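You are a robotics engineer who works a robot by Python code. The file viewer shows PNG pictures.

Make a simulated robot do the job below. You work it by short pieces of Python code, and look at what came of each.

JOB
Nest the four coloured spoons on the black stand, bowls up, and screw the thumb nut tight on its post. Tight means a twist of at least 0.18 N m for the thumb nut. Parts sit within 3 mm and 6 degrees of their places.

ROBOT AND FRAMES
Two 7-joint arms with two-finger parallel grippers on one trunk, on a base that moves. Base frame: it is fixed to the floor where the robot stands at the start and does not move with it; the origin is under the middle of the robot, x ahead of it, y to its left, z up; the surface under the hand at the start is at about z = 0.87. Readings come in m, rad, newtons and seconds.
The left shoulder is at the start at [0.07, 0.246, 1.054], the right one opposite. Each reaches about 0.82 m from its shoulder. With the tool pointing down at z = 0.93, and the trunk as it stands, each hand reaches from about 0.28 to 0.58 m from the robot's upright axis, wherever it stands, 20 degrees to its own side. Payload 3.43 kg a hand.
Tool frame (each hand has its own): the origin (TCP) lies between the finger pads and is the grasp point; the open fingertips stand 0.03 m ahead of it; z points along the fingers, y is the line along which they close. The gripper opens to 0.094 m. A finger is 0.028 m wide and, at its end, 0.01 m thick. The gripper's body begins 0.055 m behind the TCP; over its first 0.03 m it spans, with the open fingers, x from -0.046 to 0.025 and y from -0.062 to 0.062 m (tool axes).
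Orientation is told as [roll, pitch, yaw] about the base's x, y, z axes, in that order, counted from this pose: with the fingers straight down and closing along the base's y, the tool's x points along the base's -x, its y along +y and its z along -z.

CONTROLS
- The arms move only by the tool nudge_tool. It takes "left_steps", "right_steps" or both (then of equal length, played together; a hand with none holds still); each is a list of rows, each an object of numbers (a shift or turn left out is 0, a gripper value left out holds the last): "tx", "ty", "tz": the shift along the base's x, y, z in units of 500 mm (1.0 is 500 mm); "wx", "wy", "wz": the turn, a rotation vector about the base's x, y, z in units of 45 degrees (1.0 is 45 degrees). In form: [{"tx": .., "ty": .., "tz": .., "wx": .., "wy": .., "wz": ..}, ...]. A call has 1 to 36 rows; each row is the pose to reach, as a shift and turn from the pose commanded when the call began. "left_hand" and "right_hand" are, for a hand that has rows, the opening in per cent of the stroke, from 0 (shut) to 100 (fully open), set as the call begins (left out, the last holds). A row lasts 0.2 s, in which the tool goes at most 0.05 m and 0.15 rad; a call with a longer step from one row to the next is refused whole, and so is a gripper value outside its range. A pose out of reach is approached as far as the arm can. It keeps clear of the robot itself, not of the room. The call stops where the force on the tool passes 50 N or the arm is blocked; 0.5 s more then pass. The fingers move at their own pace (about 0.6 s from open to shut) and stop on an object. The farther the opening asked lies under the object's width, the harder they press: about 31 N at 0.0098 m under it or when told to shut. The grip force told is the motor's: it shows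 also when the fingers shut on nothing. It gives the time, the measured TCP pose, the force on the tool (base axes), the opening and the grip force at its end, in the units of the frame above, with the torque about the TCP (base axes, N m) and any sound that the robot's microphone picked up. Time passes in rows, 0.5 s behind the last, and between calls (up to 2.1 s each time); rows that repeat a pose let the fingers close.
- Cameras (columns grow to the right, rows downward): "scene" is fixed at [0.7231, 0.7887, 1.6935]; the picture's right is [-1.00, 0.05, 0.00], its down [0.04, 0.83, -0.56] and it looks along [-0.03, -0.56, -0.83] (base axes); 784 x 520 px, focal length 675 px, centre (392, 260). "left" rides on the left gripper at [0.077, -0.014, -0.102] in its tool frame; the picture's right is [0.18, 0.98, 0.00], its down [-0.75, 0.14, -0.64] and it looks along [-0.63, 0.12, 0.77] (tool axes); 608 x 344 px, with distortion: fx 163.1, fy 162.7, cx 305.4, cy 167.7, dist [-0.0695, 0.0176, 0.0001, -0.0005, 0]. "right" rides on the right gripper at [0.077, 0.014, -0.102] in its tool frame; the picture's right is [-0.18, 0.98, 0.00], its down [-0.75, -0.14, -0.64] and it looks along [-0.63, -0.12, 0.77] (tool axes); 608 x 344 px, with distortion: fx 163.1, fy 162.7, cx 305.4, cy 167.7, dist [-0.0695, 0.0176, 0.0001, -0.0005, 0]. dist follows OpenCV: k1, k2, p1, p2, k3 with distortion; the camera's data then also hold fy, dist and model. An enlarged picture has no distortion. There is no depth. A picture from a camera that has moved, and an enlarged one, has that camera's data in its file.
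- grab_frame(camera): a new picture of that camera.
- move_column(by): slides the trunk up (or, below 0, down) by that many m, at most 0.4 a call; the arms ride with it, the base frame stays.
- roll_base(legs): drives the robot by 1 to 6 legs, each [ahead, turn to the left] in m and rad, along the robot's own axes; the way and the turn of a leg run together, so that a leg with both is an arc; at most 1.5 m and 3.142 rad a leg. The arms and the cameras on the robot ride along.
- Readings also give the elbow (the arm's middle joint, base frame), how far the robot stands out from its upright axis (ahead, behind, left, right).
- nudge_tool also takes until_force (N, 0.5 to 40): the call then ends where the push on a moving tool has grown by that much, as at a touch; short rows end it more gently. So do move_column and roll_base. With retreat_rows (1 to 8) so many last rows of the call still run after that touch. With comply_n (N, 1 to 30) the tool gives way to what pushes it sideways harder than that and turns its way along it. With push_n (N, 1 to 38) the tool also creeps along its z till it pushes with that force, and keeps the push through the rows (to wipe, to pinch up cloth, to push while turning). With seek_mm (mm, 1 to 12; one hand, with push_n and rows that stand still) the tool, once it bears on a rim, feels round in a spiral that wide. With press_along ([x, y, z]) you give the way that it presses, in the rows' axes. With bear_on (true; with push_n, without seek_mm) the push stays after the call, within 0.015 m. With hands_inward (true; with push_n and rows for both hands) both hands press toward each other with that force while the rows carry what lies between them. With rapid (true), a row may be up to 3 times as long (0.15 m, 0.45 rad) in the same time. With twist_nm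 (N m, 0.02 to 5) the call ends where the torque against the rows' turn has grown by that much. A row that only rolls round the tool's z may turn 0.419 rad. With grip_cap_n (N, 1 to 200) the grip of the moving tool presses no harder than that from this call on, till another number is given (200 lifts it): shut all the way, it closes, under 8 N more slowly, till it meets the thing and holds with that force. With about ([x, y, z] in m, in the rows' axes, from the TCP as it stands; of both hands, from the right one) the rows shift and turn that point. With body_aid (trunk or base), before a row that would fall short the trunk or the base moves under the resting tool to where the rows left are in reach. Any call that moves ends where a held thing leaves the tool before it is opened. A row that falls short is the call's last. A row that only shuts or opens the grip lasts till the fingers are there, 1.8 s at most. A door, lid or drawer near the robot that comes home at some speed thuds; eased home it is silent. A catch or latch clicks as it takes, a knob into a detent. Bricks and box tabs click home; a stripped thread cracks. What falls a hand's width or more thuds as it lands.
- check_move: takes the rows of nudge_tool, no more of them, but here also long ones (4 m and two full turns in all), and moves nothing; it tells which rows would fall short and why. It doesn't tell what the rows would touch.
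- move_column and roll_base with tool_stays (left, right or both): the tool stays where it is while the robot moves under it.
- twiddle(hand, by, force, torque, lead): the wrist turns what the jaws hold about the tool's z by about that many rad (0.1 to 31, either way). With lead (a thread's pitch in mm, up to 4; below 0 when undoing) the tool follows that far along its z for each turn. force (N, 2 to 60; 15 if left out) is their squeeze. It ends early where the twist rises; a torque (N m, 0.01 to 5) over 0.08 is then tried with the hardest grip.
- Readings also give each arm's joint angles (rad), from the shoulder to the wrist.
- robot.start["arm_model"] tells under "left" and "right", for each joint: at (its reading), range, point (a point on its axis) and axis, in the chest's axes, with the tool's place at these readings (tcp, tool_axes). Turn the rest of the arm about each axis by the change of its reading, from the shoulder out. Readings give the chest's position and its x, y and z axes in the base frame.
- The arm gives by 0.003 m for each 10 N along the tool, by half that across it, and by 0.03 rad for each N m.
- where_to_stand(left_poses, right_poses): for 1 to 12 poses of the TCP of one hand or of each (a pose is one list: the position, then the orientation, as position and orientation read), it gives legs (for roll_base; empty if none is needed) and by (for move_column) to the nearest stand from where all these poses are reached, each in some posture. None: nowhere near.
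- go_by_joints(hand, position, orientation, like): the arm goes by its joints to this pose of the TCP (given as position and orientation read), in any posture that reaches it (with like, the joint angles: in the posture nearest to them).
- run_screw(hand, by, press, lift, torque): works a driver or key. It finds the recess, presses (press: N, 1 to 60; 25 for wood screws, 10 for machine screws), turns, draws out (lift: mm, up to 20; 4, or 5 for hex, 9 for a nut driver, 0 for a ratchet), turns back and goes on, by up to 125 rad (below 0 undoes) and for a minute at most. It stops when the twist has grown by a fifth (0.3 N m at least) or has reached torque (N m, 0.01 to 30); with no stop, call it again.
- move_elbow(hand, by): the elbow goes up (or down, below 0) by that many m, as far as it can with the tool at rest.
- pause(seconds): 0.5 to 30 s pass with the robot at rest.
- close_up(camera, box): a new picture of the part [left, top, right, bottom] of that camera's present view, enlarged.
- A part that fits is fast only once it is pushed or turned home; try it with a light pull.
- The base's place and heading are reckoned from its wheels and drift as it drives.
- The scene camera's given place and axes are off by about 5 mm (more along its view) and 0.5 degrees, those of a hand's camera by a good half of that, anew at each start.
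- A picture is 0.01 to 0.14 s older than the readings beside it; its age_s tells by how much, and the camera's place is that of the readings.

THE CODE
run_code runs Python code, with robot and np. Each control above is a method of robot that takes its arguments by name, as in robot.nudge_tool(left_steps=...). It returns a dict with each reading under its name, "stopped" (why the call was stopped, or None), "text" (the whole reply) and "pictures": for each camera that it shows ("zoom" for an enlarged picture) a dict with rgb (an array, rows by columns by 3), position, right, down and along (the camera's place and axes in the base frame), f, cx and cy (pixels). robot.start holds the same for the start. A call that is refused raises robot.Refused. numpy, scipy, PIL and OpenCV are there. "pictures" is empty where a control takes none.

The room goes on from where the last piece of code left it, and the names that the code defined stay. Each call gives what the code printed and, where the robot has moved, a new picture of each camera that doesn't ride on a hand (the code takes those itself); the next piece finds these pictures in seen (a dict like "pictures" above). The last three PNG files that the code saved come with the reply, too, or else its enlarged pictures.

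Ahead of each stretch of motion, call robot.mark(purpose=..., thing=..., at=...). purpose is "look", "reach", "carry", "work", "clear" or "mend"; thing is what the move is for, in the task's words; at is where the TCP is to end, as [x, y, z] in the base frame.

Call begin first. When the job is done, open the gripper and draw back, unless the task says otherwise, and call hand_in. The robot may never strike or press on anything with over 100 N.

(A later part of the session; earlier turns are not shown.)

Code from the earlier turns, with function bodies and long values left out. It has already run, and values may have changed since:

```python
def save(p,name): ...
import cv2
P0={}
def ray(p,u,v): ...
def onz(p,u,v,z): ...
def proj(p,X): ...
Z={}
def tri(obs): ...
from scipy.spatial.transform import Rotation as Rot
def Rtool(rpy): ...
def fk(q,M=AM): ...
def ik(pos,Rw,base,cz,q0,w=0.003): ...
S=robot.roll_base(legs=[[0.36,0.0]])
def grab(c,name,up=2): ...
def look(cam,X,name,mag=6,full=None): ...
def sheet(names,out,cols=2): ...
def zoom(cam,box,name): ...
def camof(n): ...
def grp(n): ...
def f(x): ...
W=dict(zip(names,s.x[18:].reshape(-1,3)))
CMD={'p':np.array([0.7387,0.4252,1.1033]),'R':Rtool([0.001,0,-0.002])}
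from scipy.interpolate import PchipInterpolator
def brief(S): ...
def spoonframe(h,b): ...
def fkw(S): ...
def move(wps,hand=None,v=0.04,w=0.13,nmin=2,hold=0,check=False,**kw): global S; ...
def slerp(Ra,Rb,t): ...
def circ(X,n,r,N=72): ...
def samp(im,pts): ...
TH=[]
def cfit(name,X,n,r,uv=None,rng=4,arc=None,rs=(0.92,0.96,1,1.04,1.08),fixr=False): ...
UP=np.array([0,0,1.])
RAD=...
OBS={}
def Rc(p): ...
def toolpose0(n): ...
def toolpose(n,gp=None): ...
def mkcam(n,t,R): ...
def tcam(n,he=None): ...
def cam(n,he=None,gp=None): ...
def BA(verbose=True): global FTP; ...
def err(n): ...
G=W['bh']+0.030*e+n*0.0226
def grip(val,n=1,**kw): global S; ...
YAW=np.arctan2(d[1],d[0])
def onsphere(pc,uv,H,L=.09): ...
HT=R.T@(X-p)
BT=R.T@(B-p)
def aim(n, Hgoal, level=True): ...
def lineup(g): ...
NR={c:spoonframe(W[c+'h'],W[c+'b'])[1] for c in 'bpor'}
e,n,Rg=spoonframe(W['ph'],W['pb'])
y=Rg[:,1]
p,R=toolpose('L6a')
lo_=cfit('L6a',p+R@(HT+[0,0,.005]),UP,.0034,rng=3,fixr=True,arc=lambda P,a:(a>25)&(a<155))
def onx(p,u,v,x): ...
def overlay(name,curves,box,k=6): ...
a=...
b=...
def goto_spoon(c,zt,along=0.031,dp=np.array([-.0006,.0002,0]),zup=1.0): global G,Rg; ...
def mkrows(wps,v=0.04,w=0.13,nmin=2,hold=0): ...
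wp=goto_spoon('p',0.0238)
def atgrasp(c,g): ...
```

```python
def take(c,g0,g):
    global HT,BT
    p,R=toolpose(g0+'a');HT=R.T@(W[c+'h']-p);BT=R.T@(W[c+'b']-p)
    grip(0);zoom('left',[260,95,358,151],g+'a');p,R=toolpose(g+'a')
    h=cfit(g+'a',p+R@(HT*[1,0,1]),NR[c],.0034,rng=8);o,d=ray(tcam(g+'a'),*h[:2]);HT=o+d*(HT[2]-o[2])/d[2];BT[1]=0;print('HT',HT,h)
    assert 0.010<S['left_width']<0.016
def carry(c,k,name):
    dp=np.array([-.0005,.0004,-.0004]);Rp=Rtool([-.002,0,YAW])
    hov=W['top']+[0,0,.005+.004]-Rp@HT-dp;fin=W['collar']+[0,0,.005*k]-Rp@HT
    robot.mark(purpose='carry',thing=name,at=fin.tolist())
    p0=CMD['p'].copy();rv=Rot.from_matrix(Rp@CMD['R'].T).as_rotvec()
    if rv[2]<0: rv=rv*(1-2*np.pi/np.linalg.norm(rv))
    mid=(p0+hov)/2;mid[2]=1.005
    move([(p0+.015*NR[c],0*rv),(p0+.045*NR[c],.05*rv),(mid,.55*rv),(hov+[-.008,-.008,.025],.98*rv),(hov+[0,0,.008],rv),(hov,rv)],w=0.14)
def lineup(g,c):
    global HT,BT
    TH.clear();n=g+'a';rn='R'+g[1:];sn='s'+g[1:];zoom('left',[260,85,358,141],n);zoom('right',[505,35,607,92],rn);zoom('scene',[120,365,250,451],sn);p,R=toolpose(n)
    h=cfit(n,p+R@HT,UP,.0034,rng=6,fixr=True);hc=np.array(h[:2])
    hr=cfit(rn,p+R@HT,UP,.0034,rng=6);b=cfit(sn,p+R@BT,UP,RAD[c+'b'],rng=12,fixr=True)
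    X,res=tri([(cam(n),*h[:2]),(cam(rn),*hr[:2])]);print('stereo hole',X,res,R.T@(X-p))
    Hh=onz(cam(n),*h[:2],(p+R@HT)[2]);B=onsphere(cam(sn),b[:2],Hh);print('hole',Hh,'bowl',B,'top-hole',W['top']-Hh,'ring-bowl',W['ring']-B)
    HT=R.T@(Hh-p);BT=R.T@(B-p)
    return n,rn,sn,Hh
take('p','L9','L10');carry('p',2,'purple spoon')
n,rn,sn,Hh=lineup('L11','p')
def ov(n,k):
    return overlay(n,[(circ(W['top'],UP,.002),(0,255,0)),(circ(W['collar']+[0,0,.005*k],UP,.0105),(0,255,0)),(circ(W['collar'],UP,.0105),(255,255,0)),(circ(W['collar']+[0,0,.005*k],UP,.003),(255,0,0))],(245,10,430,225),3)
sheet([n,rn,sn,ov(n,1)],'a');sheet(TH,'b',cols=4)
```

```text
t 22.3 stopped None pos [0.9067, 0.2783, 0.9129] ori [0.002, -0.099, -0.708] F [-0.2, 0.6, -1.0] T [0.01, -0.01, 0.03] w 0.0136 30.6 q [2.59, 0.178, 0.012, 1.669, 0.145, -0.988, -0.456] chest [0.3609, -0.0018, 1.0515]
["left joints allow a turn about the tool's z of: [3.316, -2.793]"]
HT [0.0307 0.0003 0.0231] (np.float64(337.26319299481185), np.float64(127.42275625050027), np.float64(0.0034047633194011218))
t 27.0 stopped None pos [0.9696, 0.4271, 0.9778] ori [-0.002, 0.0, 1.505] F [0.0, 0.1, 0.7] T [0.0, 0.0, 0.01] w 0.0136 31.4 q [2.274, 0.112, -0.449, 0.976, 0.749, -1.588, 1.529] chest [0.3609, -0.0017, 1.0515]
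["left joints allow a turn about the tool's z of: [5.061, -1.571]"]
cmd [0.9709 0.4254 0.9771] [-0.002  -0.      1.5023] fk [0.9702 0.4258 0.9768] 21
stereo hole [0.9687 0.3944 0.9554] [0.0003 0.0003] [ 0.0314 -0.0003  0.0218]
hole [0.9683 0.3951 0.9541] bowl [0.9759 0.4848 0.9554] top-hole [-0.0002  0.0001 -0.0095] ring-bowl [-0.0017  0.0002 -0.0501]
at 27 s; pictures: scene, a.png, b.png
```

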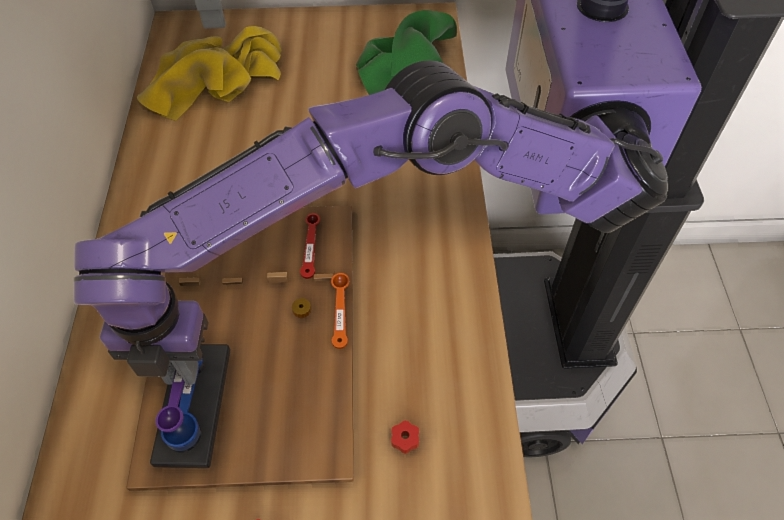

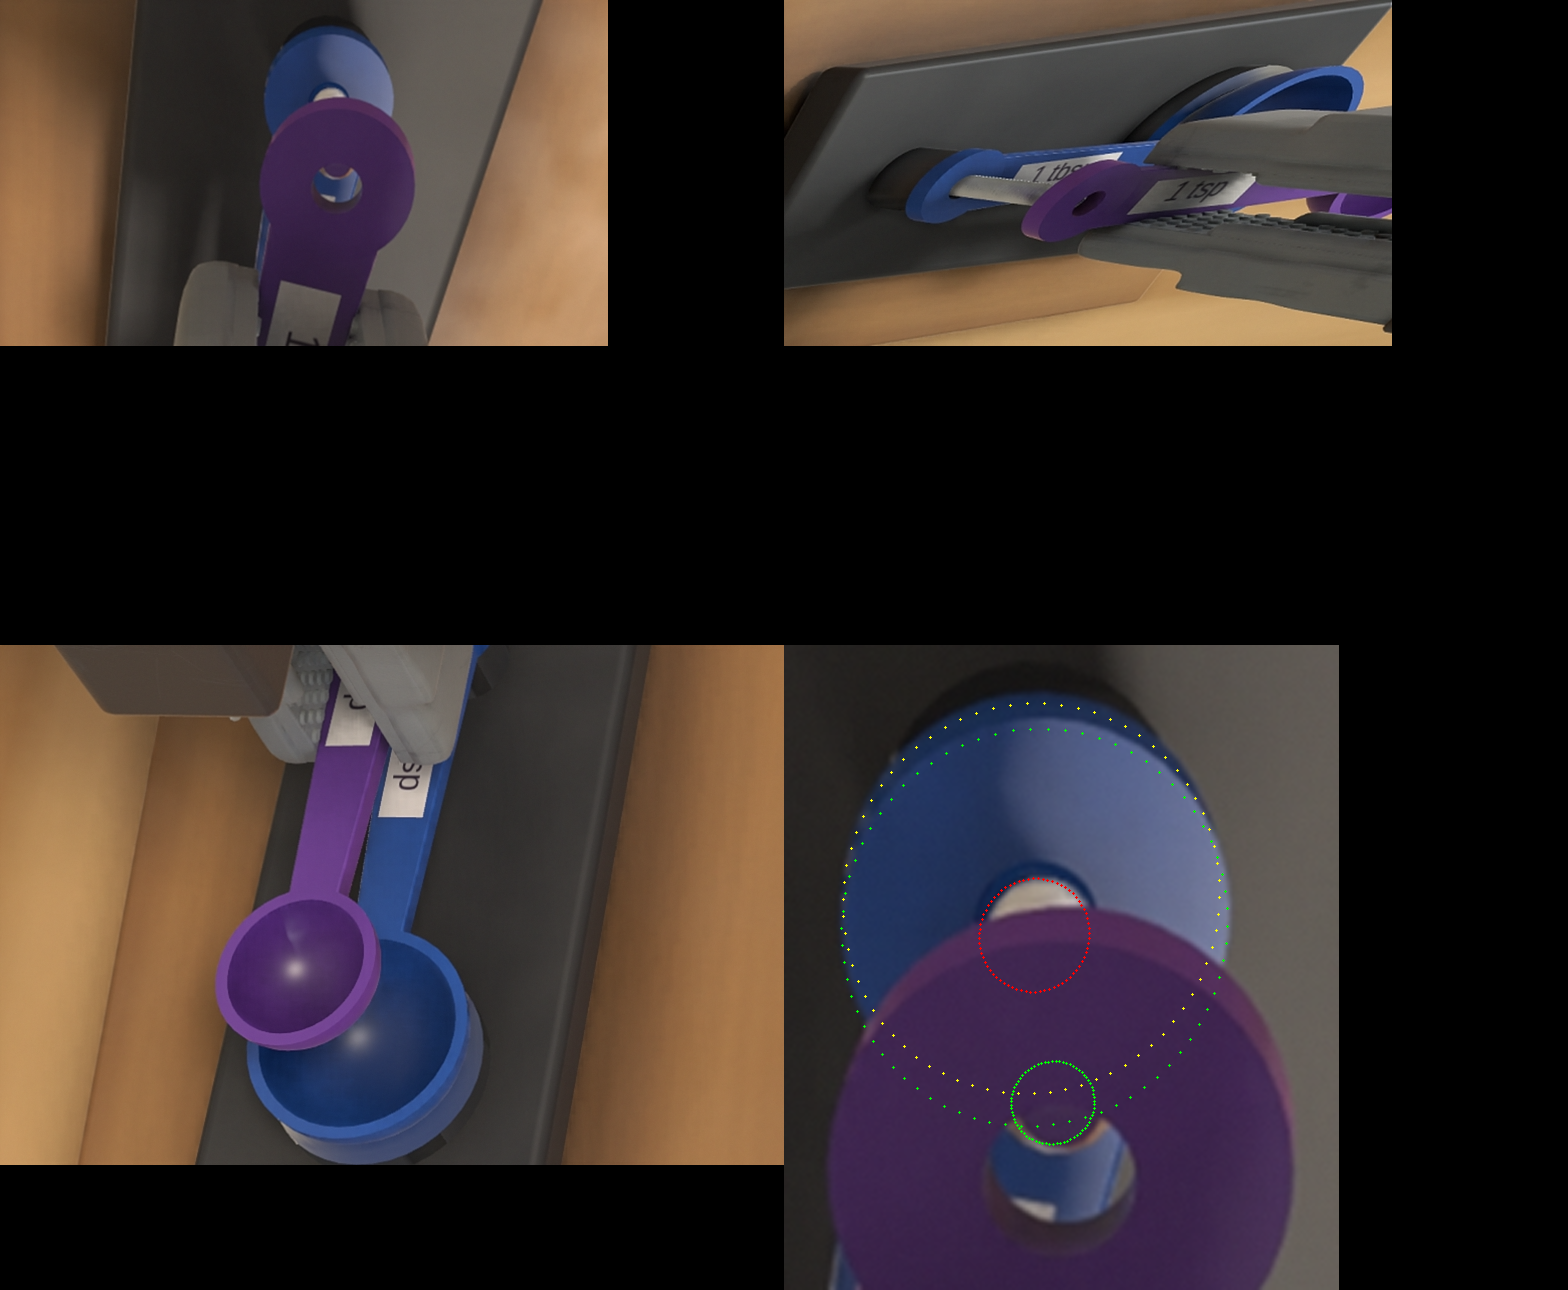

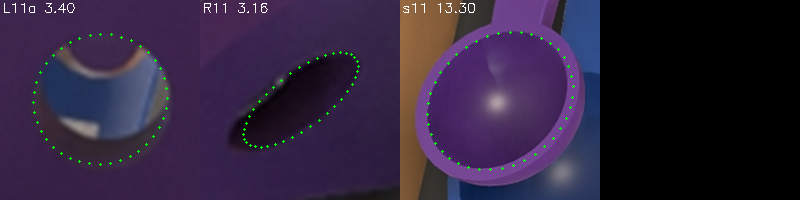

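```python
def lower(n,k,off=(0,0),gap=.0012):
    Hg=W['top']+[off[0],off[1],0]
    tp,tR=aim(n,Hg+[0,0,.006]);zf=W['collar'][2]+.005*k+gap-(Hg[2]+.006)
    move([(tp,tR),(tp+[0,0,-.006],tR),(tp+[-.0004,.0002,zf],tR)],v=0.004,until_force=4)
def seated(g):
    zoom('left',[260,85,358,141],g+'a');zoom('right',[495,35,597,92],'R'+g[1:]);zoom('scene',[120,375,250,461],'s'+g[1:]);sheet([g+'a','R'+g[1:],'s'+g[1:]],'a')
    p,R=toolpose(g+'a');print('hole-collar',p+R@HT-W['collar'],'bowl-ring',p+R@BT-W['ring'])
lower('L11a',2,(-.0003,0));seated('L12')
```

```text
t 29.0 stopped None pos [0.9695, 0.4259, 0.9509] ori [-0.005, 0.008, 1.521] F [2.1, 1.7, 2.9] T [0.03, -0.04, 0.01] w 0.0136 31.2 q [2.251, 0.11, -0.449, 1.023, 0.738, -1.506, 1.497] chest [0.3609, 0.0003, 1.0543]
["left joints allow a turn about the tool's z of: [5.061, -1.571]"]
cmd [0.9695 0.4259 0.949 ] [-0.0018  0.0096  1.519 ] fk [0.9687 0.4266 0.9497] 8
hole-collar [-0.0005  0.0001  0.0122] bowl-ring [-0.0005  0.0001  0.0227]
at 29 s; pictures: scene, a.png
```

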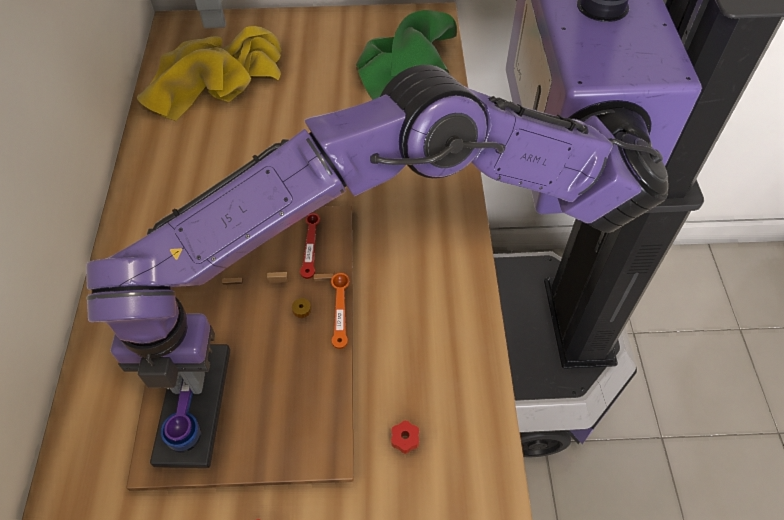

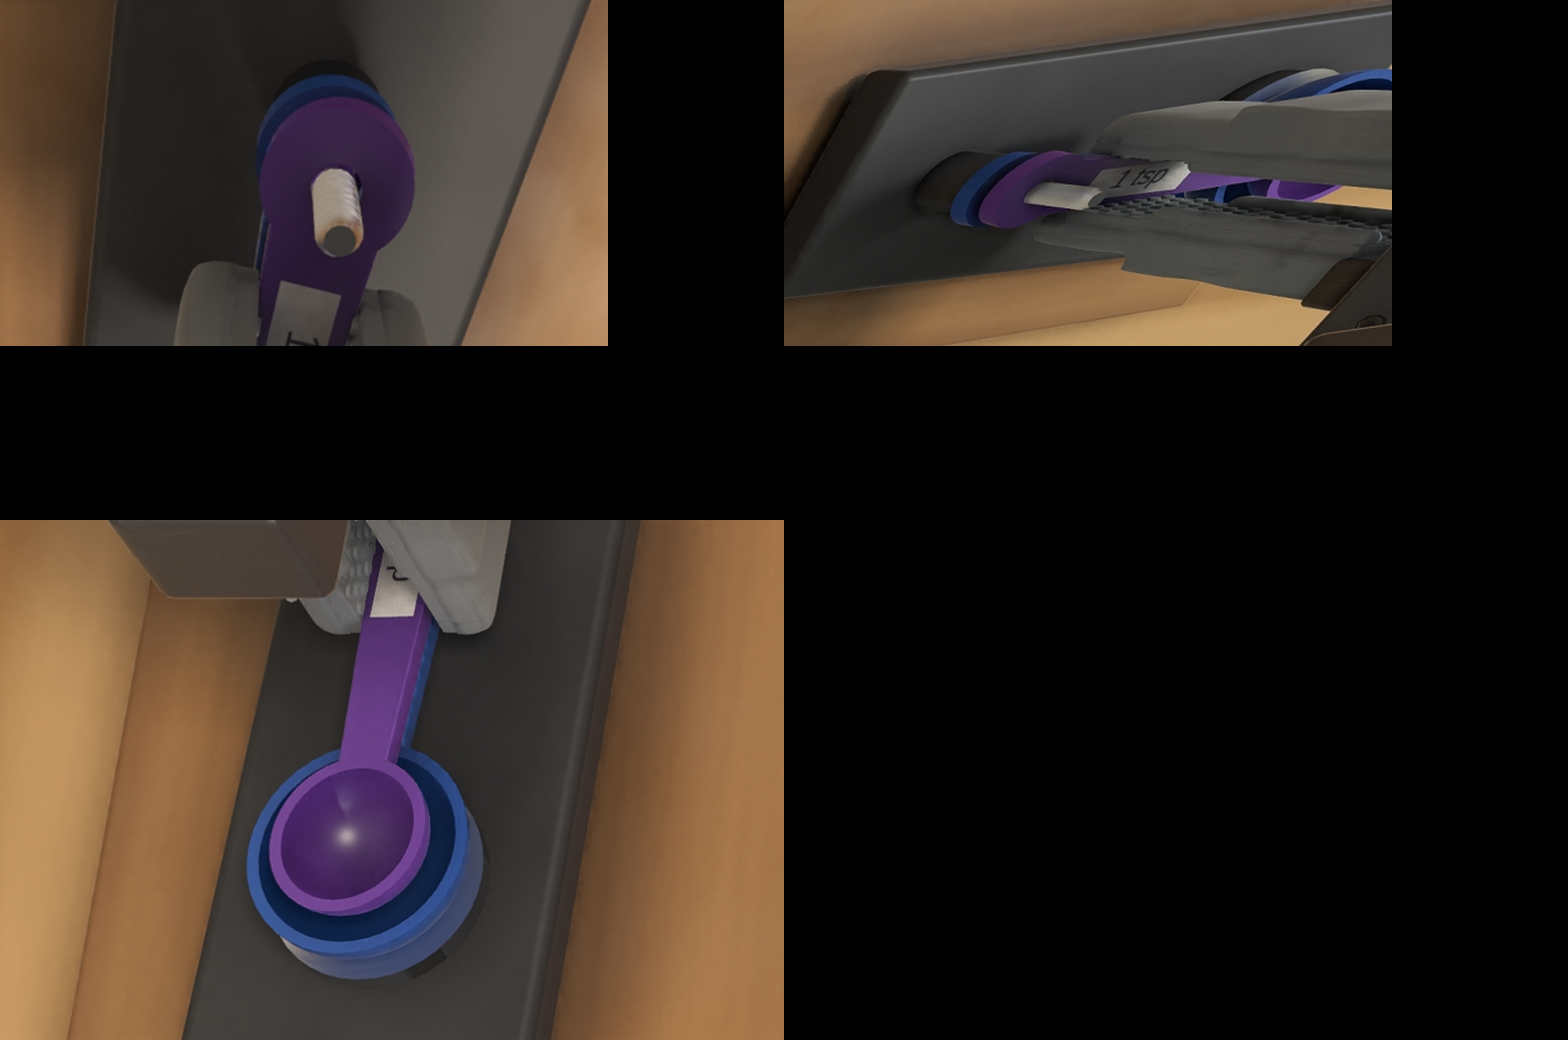

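```python
wp=goto_spoon('o',0.0244,dp=np.array([0,0,-.0002]));move(wp,w=.14,check=True)
rows,_=mkrows(wp,w=.14);assert 'every row' in robot.check_move(left_steps=rows)['text']
robot.mark(purpose='clear',thing='purple spoon',at=(CMD['p']+[0,0,.05]).tolist())
grip(28)
robot.mark(purpose='reach',thing='orange spoon',at=G.tolist())
move(wp,w=.14);atgrasp('o','L13')
```

```text
28 every row is in reach
t 29.7 stopped None pos [0.9695, 0.4267, 0.9487] ori [0.004, 0.007, 1.522] F [0.0, 0.0, -1.3] T [-0.01, 0.01, -0.04] w 0.0264 0.0 q [2.238, 0.099, -0.469, 1.014, 0.77, -1.52, 1.494] chest [0.3612, 0.0005, 1.0542]
["left joints allow a turn about the tool's z of: [5.061, -1.571]"]
t 35.6 stopped None pos [0.7865, 0.3303, 0.9145] ori [0.005, -0.078, -1.583] F [0.1, 0.2, 0.3] T [0.02, 0.01, -0.03] w 0.0264 0.0 q [2.868, 0.108, -0.251, 2.073, 0.302, -0.925, -1.649] chest [0.3614, 0.0007, 1.0538]
["left joints allow a turn about the tool's z of: [2.618, -2.094]"]
cmd [0.7854 0.3292 0.9139] [ 0.     -0.0748 -1.5896] fk [0.7859 0.3301 0.9145] 28
(np.float64(332.1375669856248), np.float64(127.22910712379026), np.float64(0.003433673073013355)) [[330.2297 124.0831]]
cost 18.700815493767124 187 he [ 0.0033 -0.0034 -0.0043  0.      0.0054 -0.0026] sd [0.0004 0.0003 0.0012 0.0016 0.0013 0.0017] ft [0.0135 0.0008 0.0296]
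[]
hole, bowl in tool [ 0.0299 -0.0002  0.0249] [-0.0601 -0.0008  0.0251]
at 36 s; pictures: scene, a.png
```

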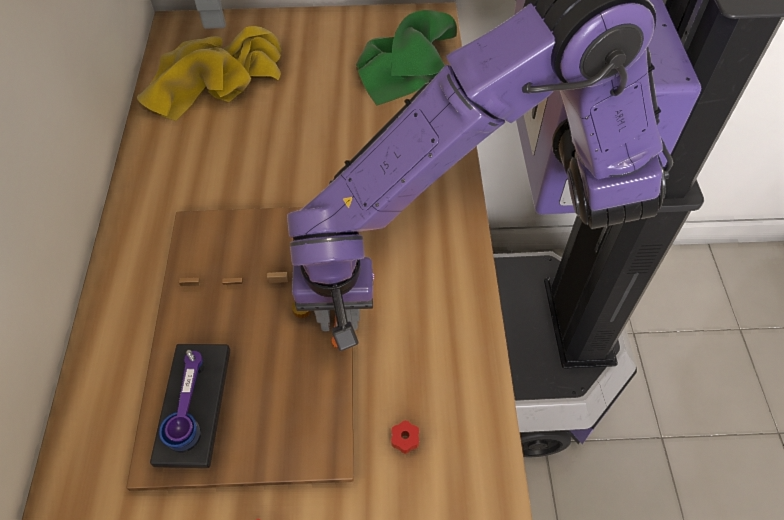

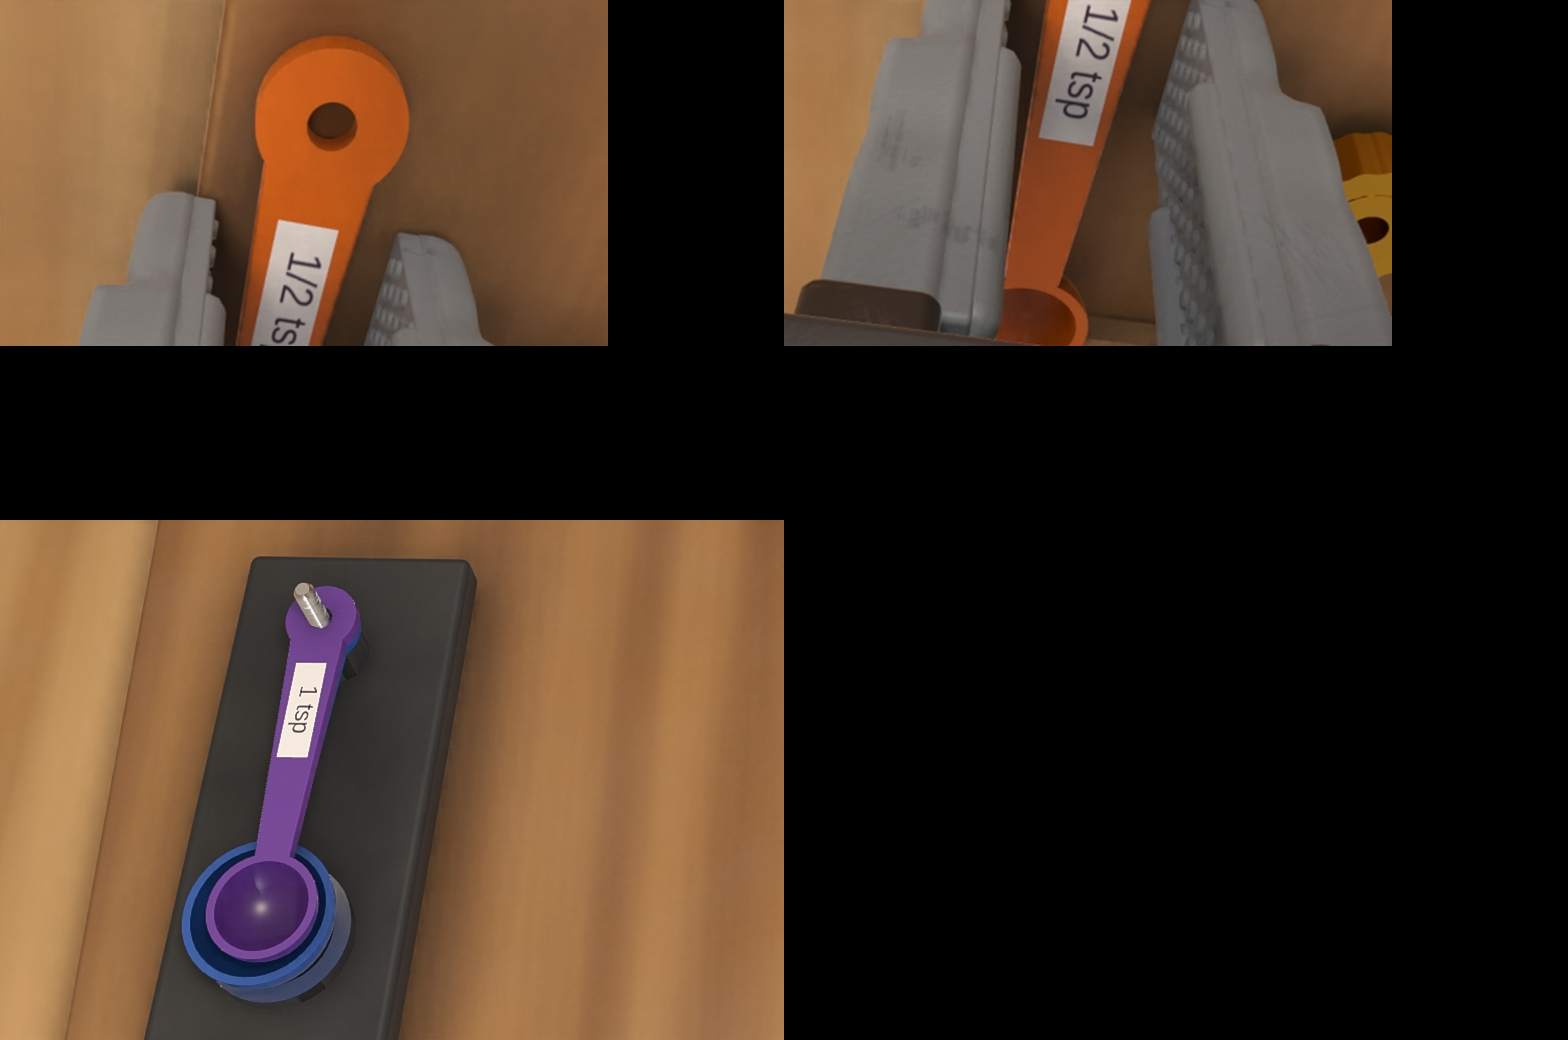

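```python
TH.clear()
def bowls(sn,cs):
    for k,c in enumerate('bpor'):
        if c not in cs: continue
        z=W['collar'][2]+.005*(k+1);X=np.r_[W['ring'][:2],z]
        b=cfit(sn,X,UP,RAD[c+'b'],rng=14,fixr=True);print(sn,c,(onz(cam(sn),*b[:2],z)-X)[:2]*1e3)
zoom('scene',[120,385,250,471],'s13b');zoom('right',[505,20,607,78],'R13')
bowls('s8','b');bowls('s9','b');bowls('s12','b');bowls('s13b','bp');bowls('R13','bp');sheet(TH,'b',cols=4);sheet(['s13b','R13'],'a')
```

```text
s8 b [ 0.0335 -0.5528]
s9 b [ 0.2841 -0.4772]
s12 b [ 0.2318 -0.7864]
s13b b [ 1.9615 -0.6343]
s13b p [-0.4998 -0.1931]
R13 b [ 1.895  -0.6304]
R13 p [-0.0072 -0.6998]
at 36 s; pictures: b.png, a.png
```

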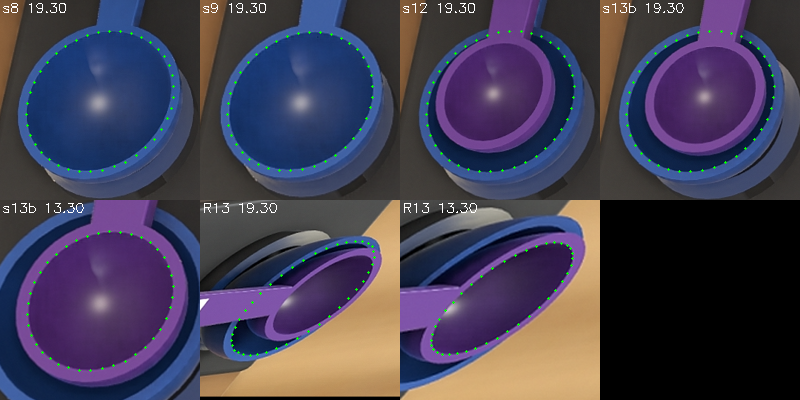

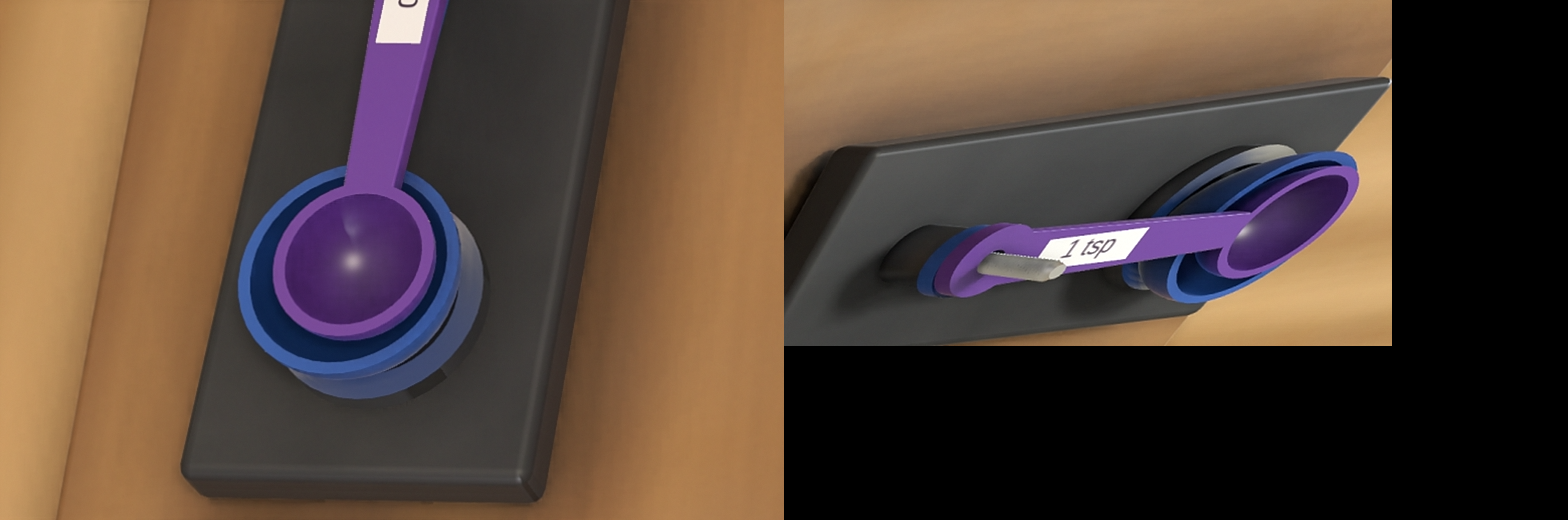

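```python
take('o','L13','L14');carry('o',3,'orange spoon')
n,rn,sn,Hh=lineup('L15','o')
sheet([n,rn,sn,ov(n,2)],'a');sheet(TH,'b',cols=4)
```

```text
t 36.2 stopped None pos [0.7863, 0.3302, 0.9147] ori [0.005, -0.078, -1.583] F [0.1, 0.6, 1.1] T [0.04, -0.02, 0.04] w 0.0136 31.8 q [2.868, 0.108, -0.251, 2.073, 0.302, -0.925, -1.649] chest [0.3611, 0.0006, 1.0538]
["left joints allow a turn about the tool's z of: [2.618, -2.094]"]
HT [0.0301 0.0002 0.0249] (np.float64(335.2638989976662), np.float64(126.38420500475551), np.float64(0.0034377321539905085))
t 42.3 stopped None pos [0.9701, 0.4261, 0.9781] ori [-0.001, -0.002, 1.506] F [-1.0, -0.4, 0.1] T [0.01, 0.01, 0.01] w 0.0136 31.2 q [2.196, -0.009, -0.696, 0.97, 1.063, -1.663, 1.449] chest [0.3613, 0.0007, 1.0544]
["left joints allow a turn about the tool's z of: [5.061, -1.571]"]
cmd [0.9708 0.4247 0.979 ] [-0.002   0.      1.5023] fk [0.9705 0.4255 0.9786] 27
stereo hole [0.969  0.3949 0.954 ] [0.0004 0.0004] [ 0.0305 -0.0001  0.0245]
hole [0.9685 0.3953 0.9536] bowl [0.9754 0.485  0.9545] top-hole [-0.0004 -0.0002 -0.0089] ring-bowl [-0.0012 -0.0001 -0.049 ]
at 42 s; pictures: scene, a.png, b.png
```

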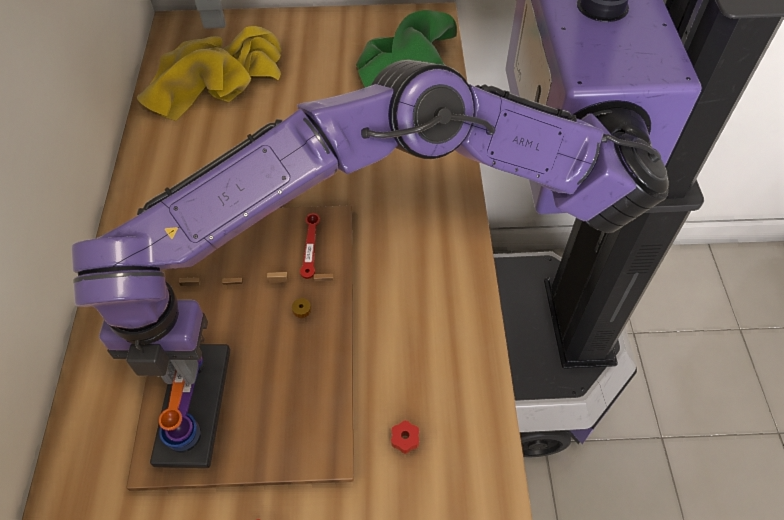

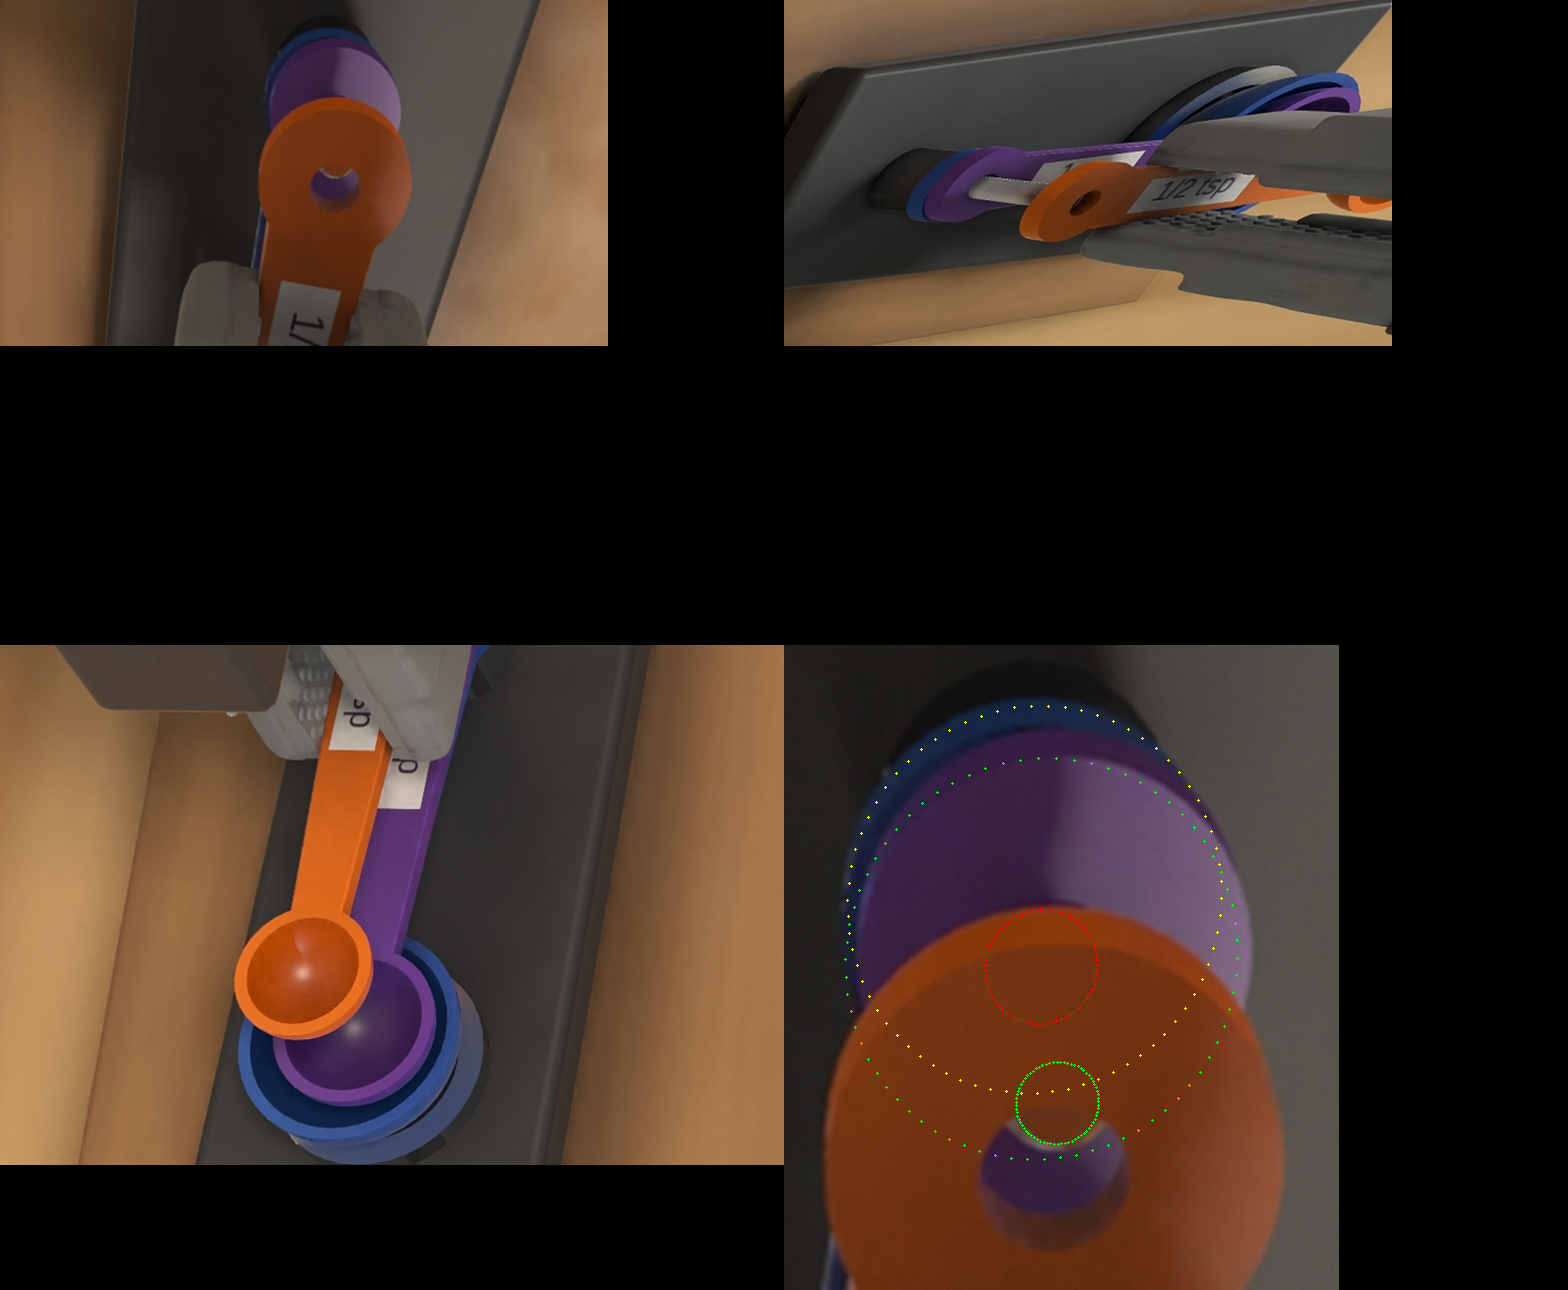

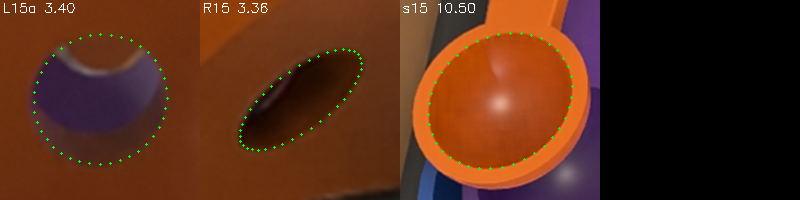

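```python
lower('L15a',3,(.0002,0),gap=.0009);seated('L16')
```

```text
t 43.9 stopped None pos [0.9703, 0.4247, 0.9554] ori [0.002, 0.008, 1.508] F [-0.3, -0.1, 0.5] T [0.0, 0.0, 0.0] w 0.0136 30.9 q [2.175, -0.012, -0.688, 1.007, 1.056, -1.604, 1.41] chest [0.3613, 0.0006, 1.0544]
["left joints allow a turn about the tool's z of: [5.061, -1.571]"]
cmd [0.97   0.4249 0.9562] [-0.002   0.0065  1.5103] fk [0.9691 0.4256 0.9559] 6
hole-collar [-0.0008 -0.      0.0163] bowl-ring [-0.0002 -0.0001  0.0261]
at 44 s; pictures: scene, a.png
```

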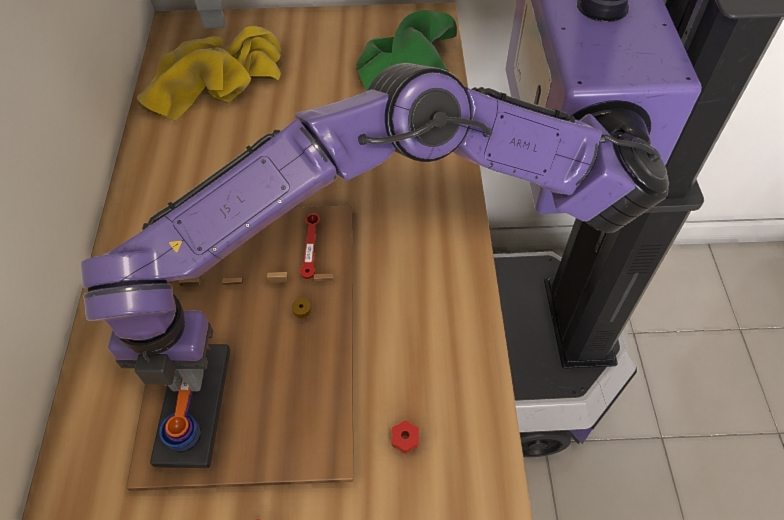

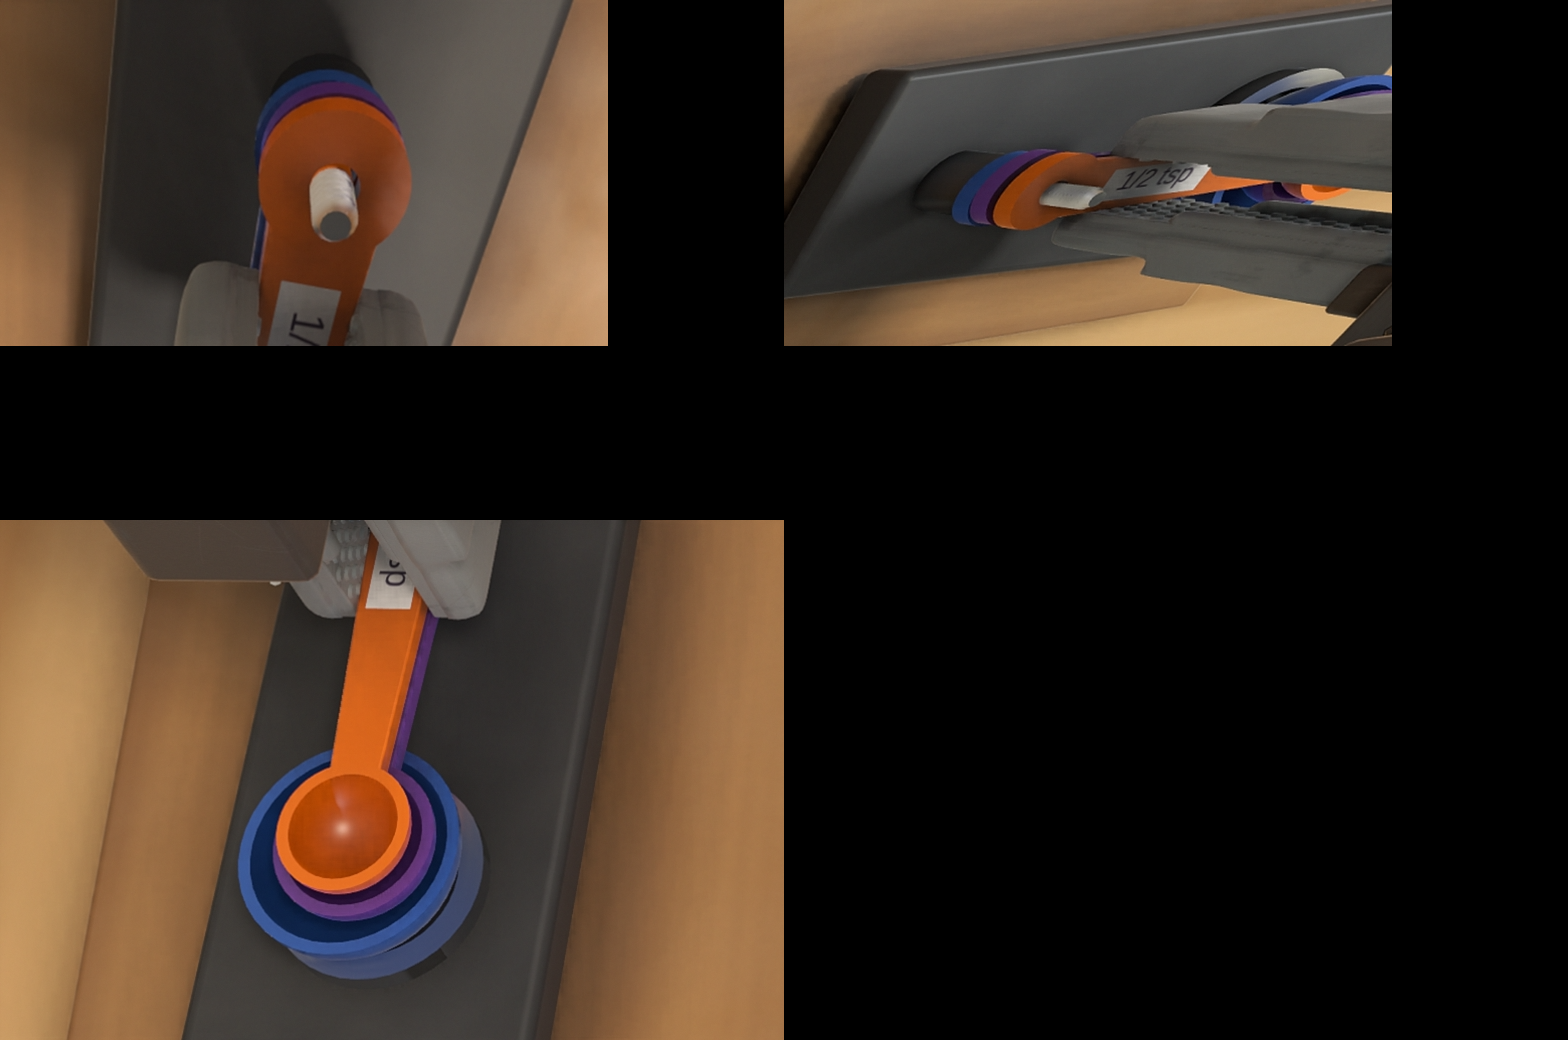

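```python
wp=goto_spoon('r',0.0249,dp=np.array([.0004,.0006,.0001]))
rows,_=mkrows(wp,w=.14);t=robot.check_move(left_steps=rows)['text'];print(t,wp[-1]);assert 'every row' in t
robot.mark(purpose='clear',thing='orange spoon',at=(CMD['p']+[0,0,.04]).tolist())
grip(28)
robot.mark(purpose='reach',thing='red spoon',at=G.tolist())
move(wp,w=.14);atgrasp('r','L17')
```

```text
every row is in reach (array([0.8294, 0.2143, 0.9133]), array([-0.003 , -0.0927, -3.1505]))
t 44.4 stopped None pos [0.9705, 0.4248, 0.955] ori [0.002, 0.006, 1.517] F [0.3, 0.5, -0.1] T [-0.01, -0.04, -0.03] w 0.0264 0.0 q [2.173, -0.012, -0.688, 1.005, 1.058, -1.606, 1.419] chest [0.3613, 0.0006, 1.0544]
["left joints allow a turn about the tool's z of: [5.061, -1.571]"]
t 50.4 stopped None pos [0.8301, 0.2153, 0.9131] ori [0.0, -0.052, -1.636] F [0.3, 0.1, 0.2] T [0.0, 0.01, -0.02] w 0.0264 0.1 q [2.761, -0.091, 0.007, 1.944, 0.436, -0.962, -1.463] chest [0.3614, 0.0006, 1.0544]
["left joints allow a turn about the tool's z of: [2.793, -1.047]"]
cmd [0.8294 0.2143 0.9133] [ 0.     -0.0524 -1.6416] fk [0.8297 0.2149 0.9127] 28
(np.float64(333.8097645738957), np.float64(121.50489970431825), np.float64(0.0034141781180000315)) [[334.9874 121.714 ]]
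cost 18.735255940477685 195 he [ 0.0034 -0.0034 -0.0044  0.0001  0.0054 -0.0025] sd [0.0004 0.0003 0.0012 0.0016 0.0013 0.0017] ft [0.0135 0.0008 0.0296]
[]
hole, bowl in tool [ 0.0308 -0.0002  0.0246] [-0.0592 -0.0007  0.0245]
at 50 s; pictures: scene, a.png
```

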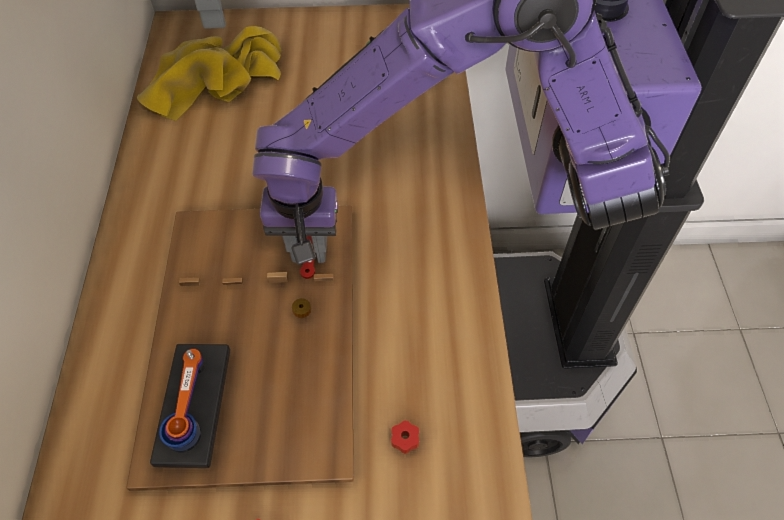

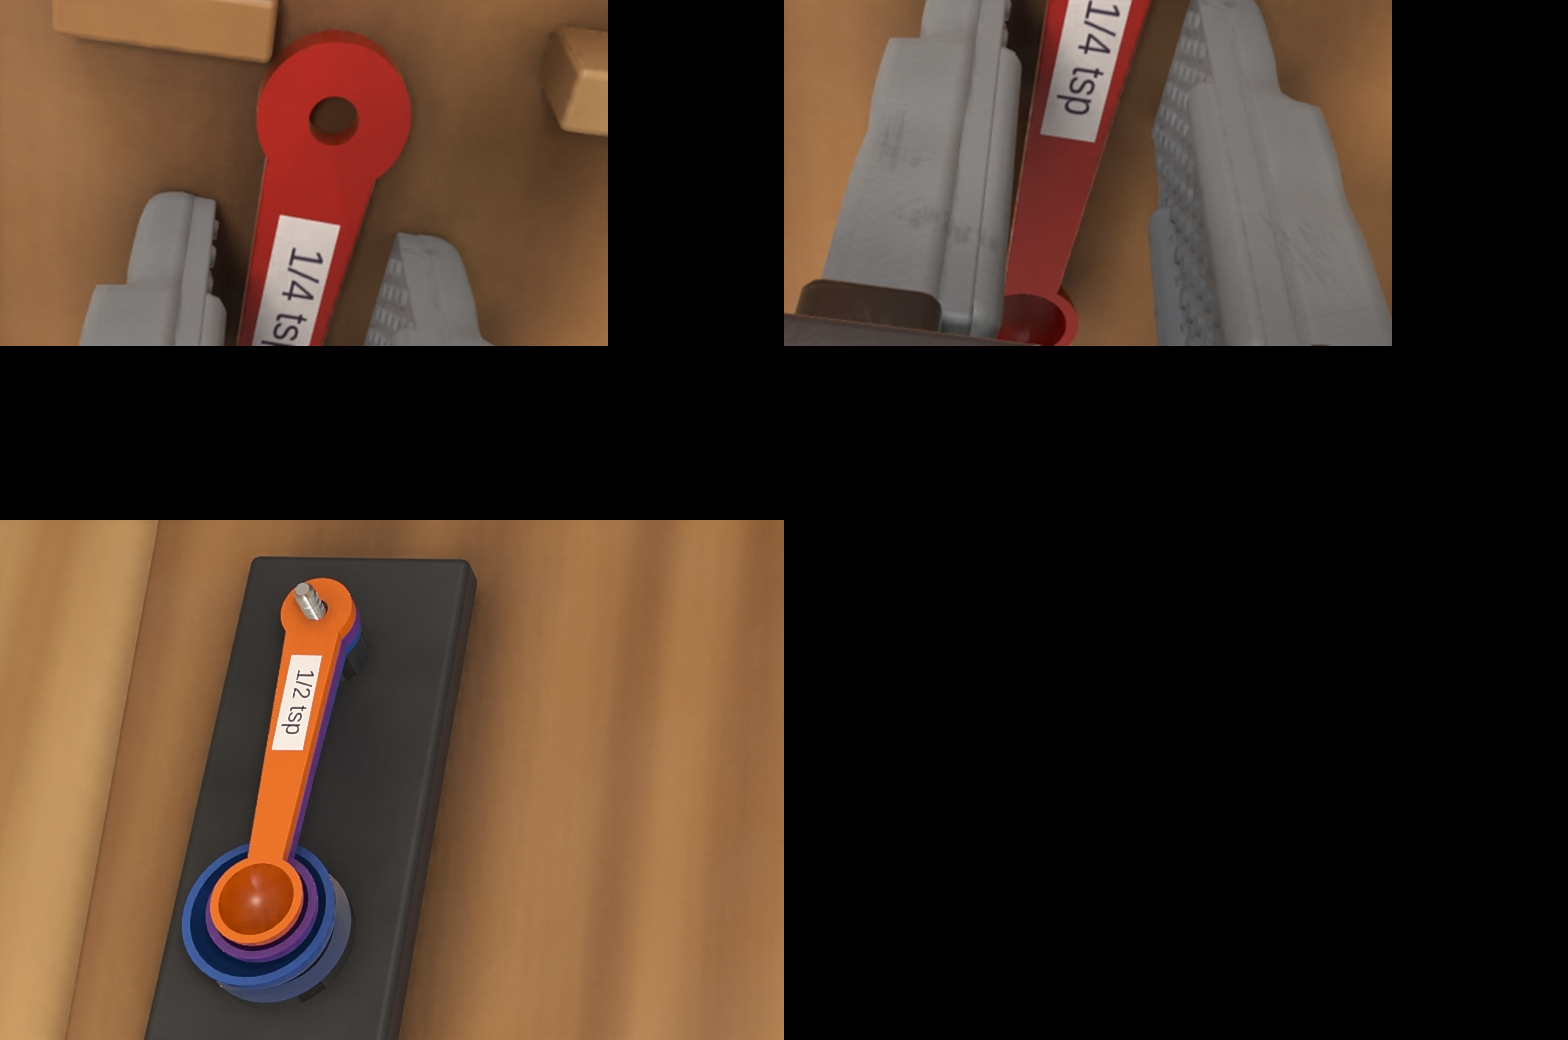

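```python
take('r','L17','L18');YAW+=0.008;carry('r',4,'red spoon')
n,rn,sn,Hh=lineup('L19','r')
sheet([n,rn,sn,ov(n,3)],'a');sheet(TH,'b',cols=4)
```

```text
t 50.9 stopped None pos [0.8297, 0.2152, 0.913] ori [0.0, -0.052, -1.636] F [-0.3, -0.3, -0.1] T [0.02, 0.0, 0.03] w 0.0138 31.1 q [2.761, -0.089, 0.007, 1.946, 0.436, -0.96, -1.463] chest [0.3612, 0.0006, 1.0544]
["left joints allow a turn about the tool's z of: [2.793, -1.047]"]
HT [0.0307 0.0002 0.0246] (np.float64(336.4320863448063), np.float64(122.92268918799275), np.float64(0.0034005389186199772))
t 56.9 stopped None pos [0.9713, 0.4249, 0.9785] ori [-0.005, 0.0, 1.513] F [0.2, -0.6, 0.2] T [0.0, -0.01, -0.02] w 0.0138 31.1 q [2.208, 0.005, -0.667, 0.976, 1.026, -1.649, 1.459] chest [0.3613, 0.0006, 1.0541]
["left joints allow a turn about the tool's z of: [5.061, -1.571]"]
cmd [0.9706 0.4253 0.9787] [-0.002   0.      1.5103] fk [0.9696 0.4264 0.9776] 27
stereo hole [0.9689 0.3948 0.9542] [0.0006 0.0006] [ 0.0312 -0.0005  0.0237]
hole [0.9683 0.3955 0.9534] bowl [0.9731 0.4853 0.9564] top-hole [-0.0002 -0.0004 -0.0087] ring-bowl [ 0.0011 -0.0004 -0.0509]
at 57 s; pictures: scene, a.png, b.png
```

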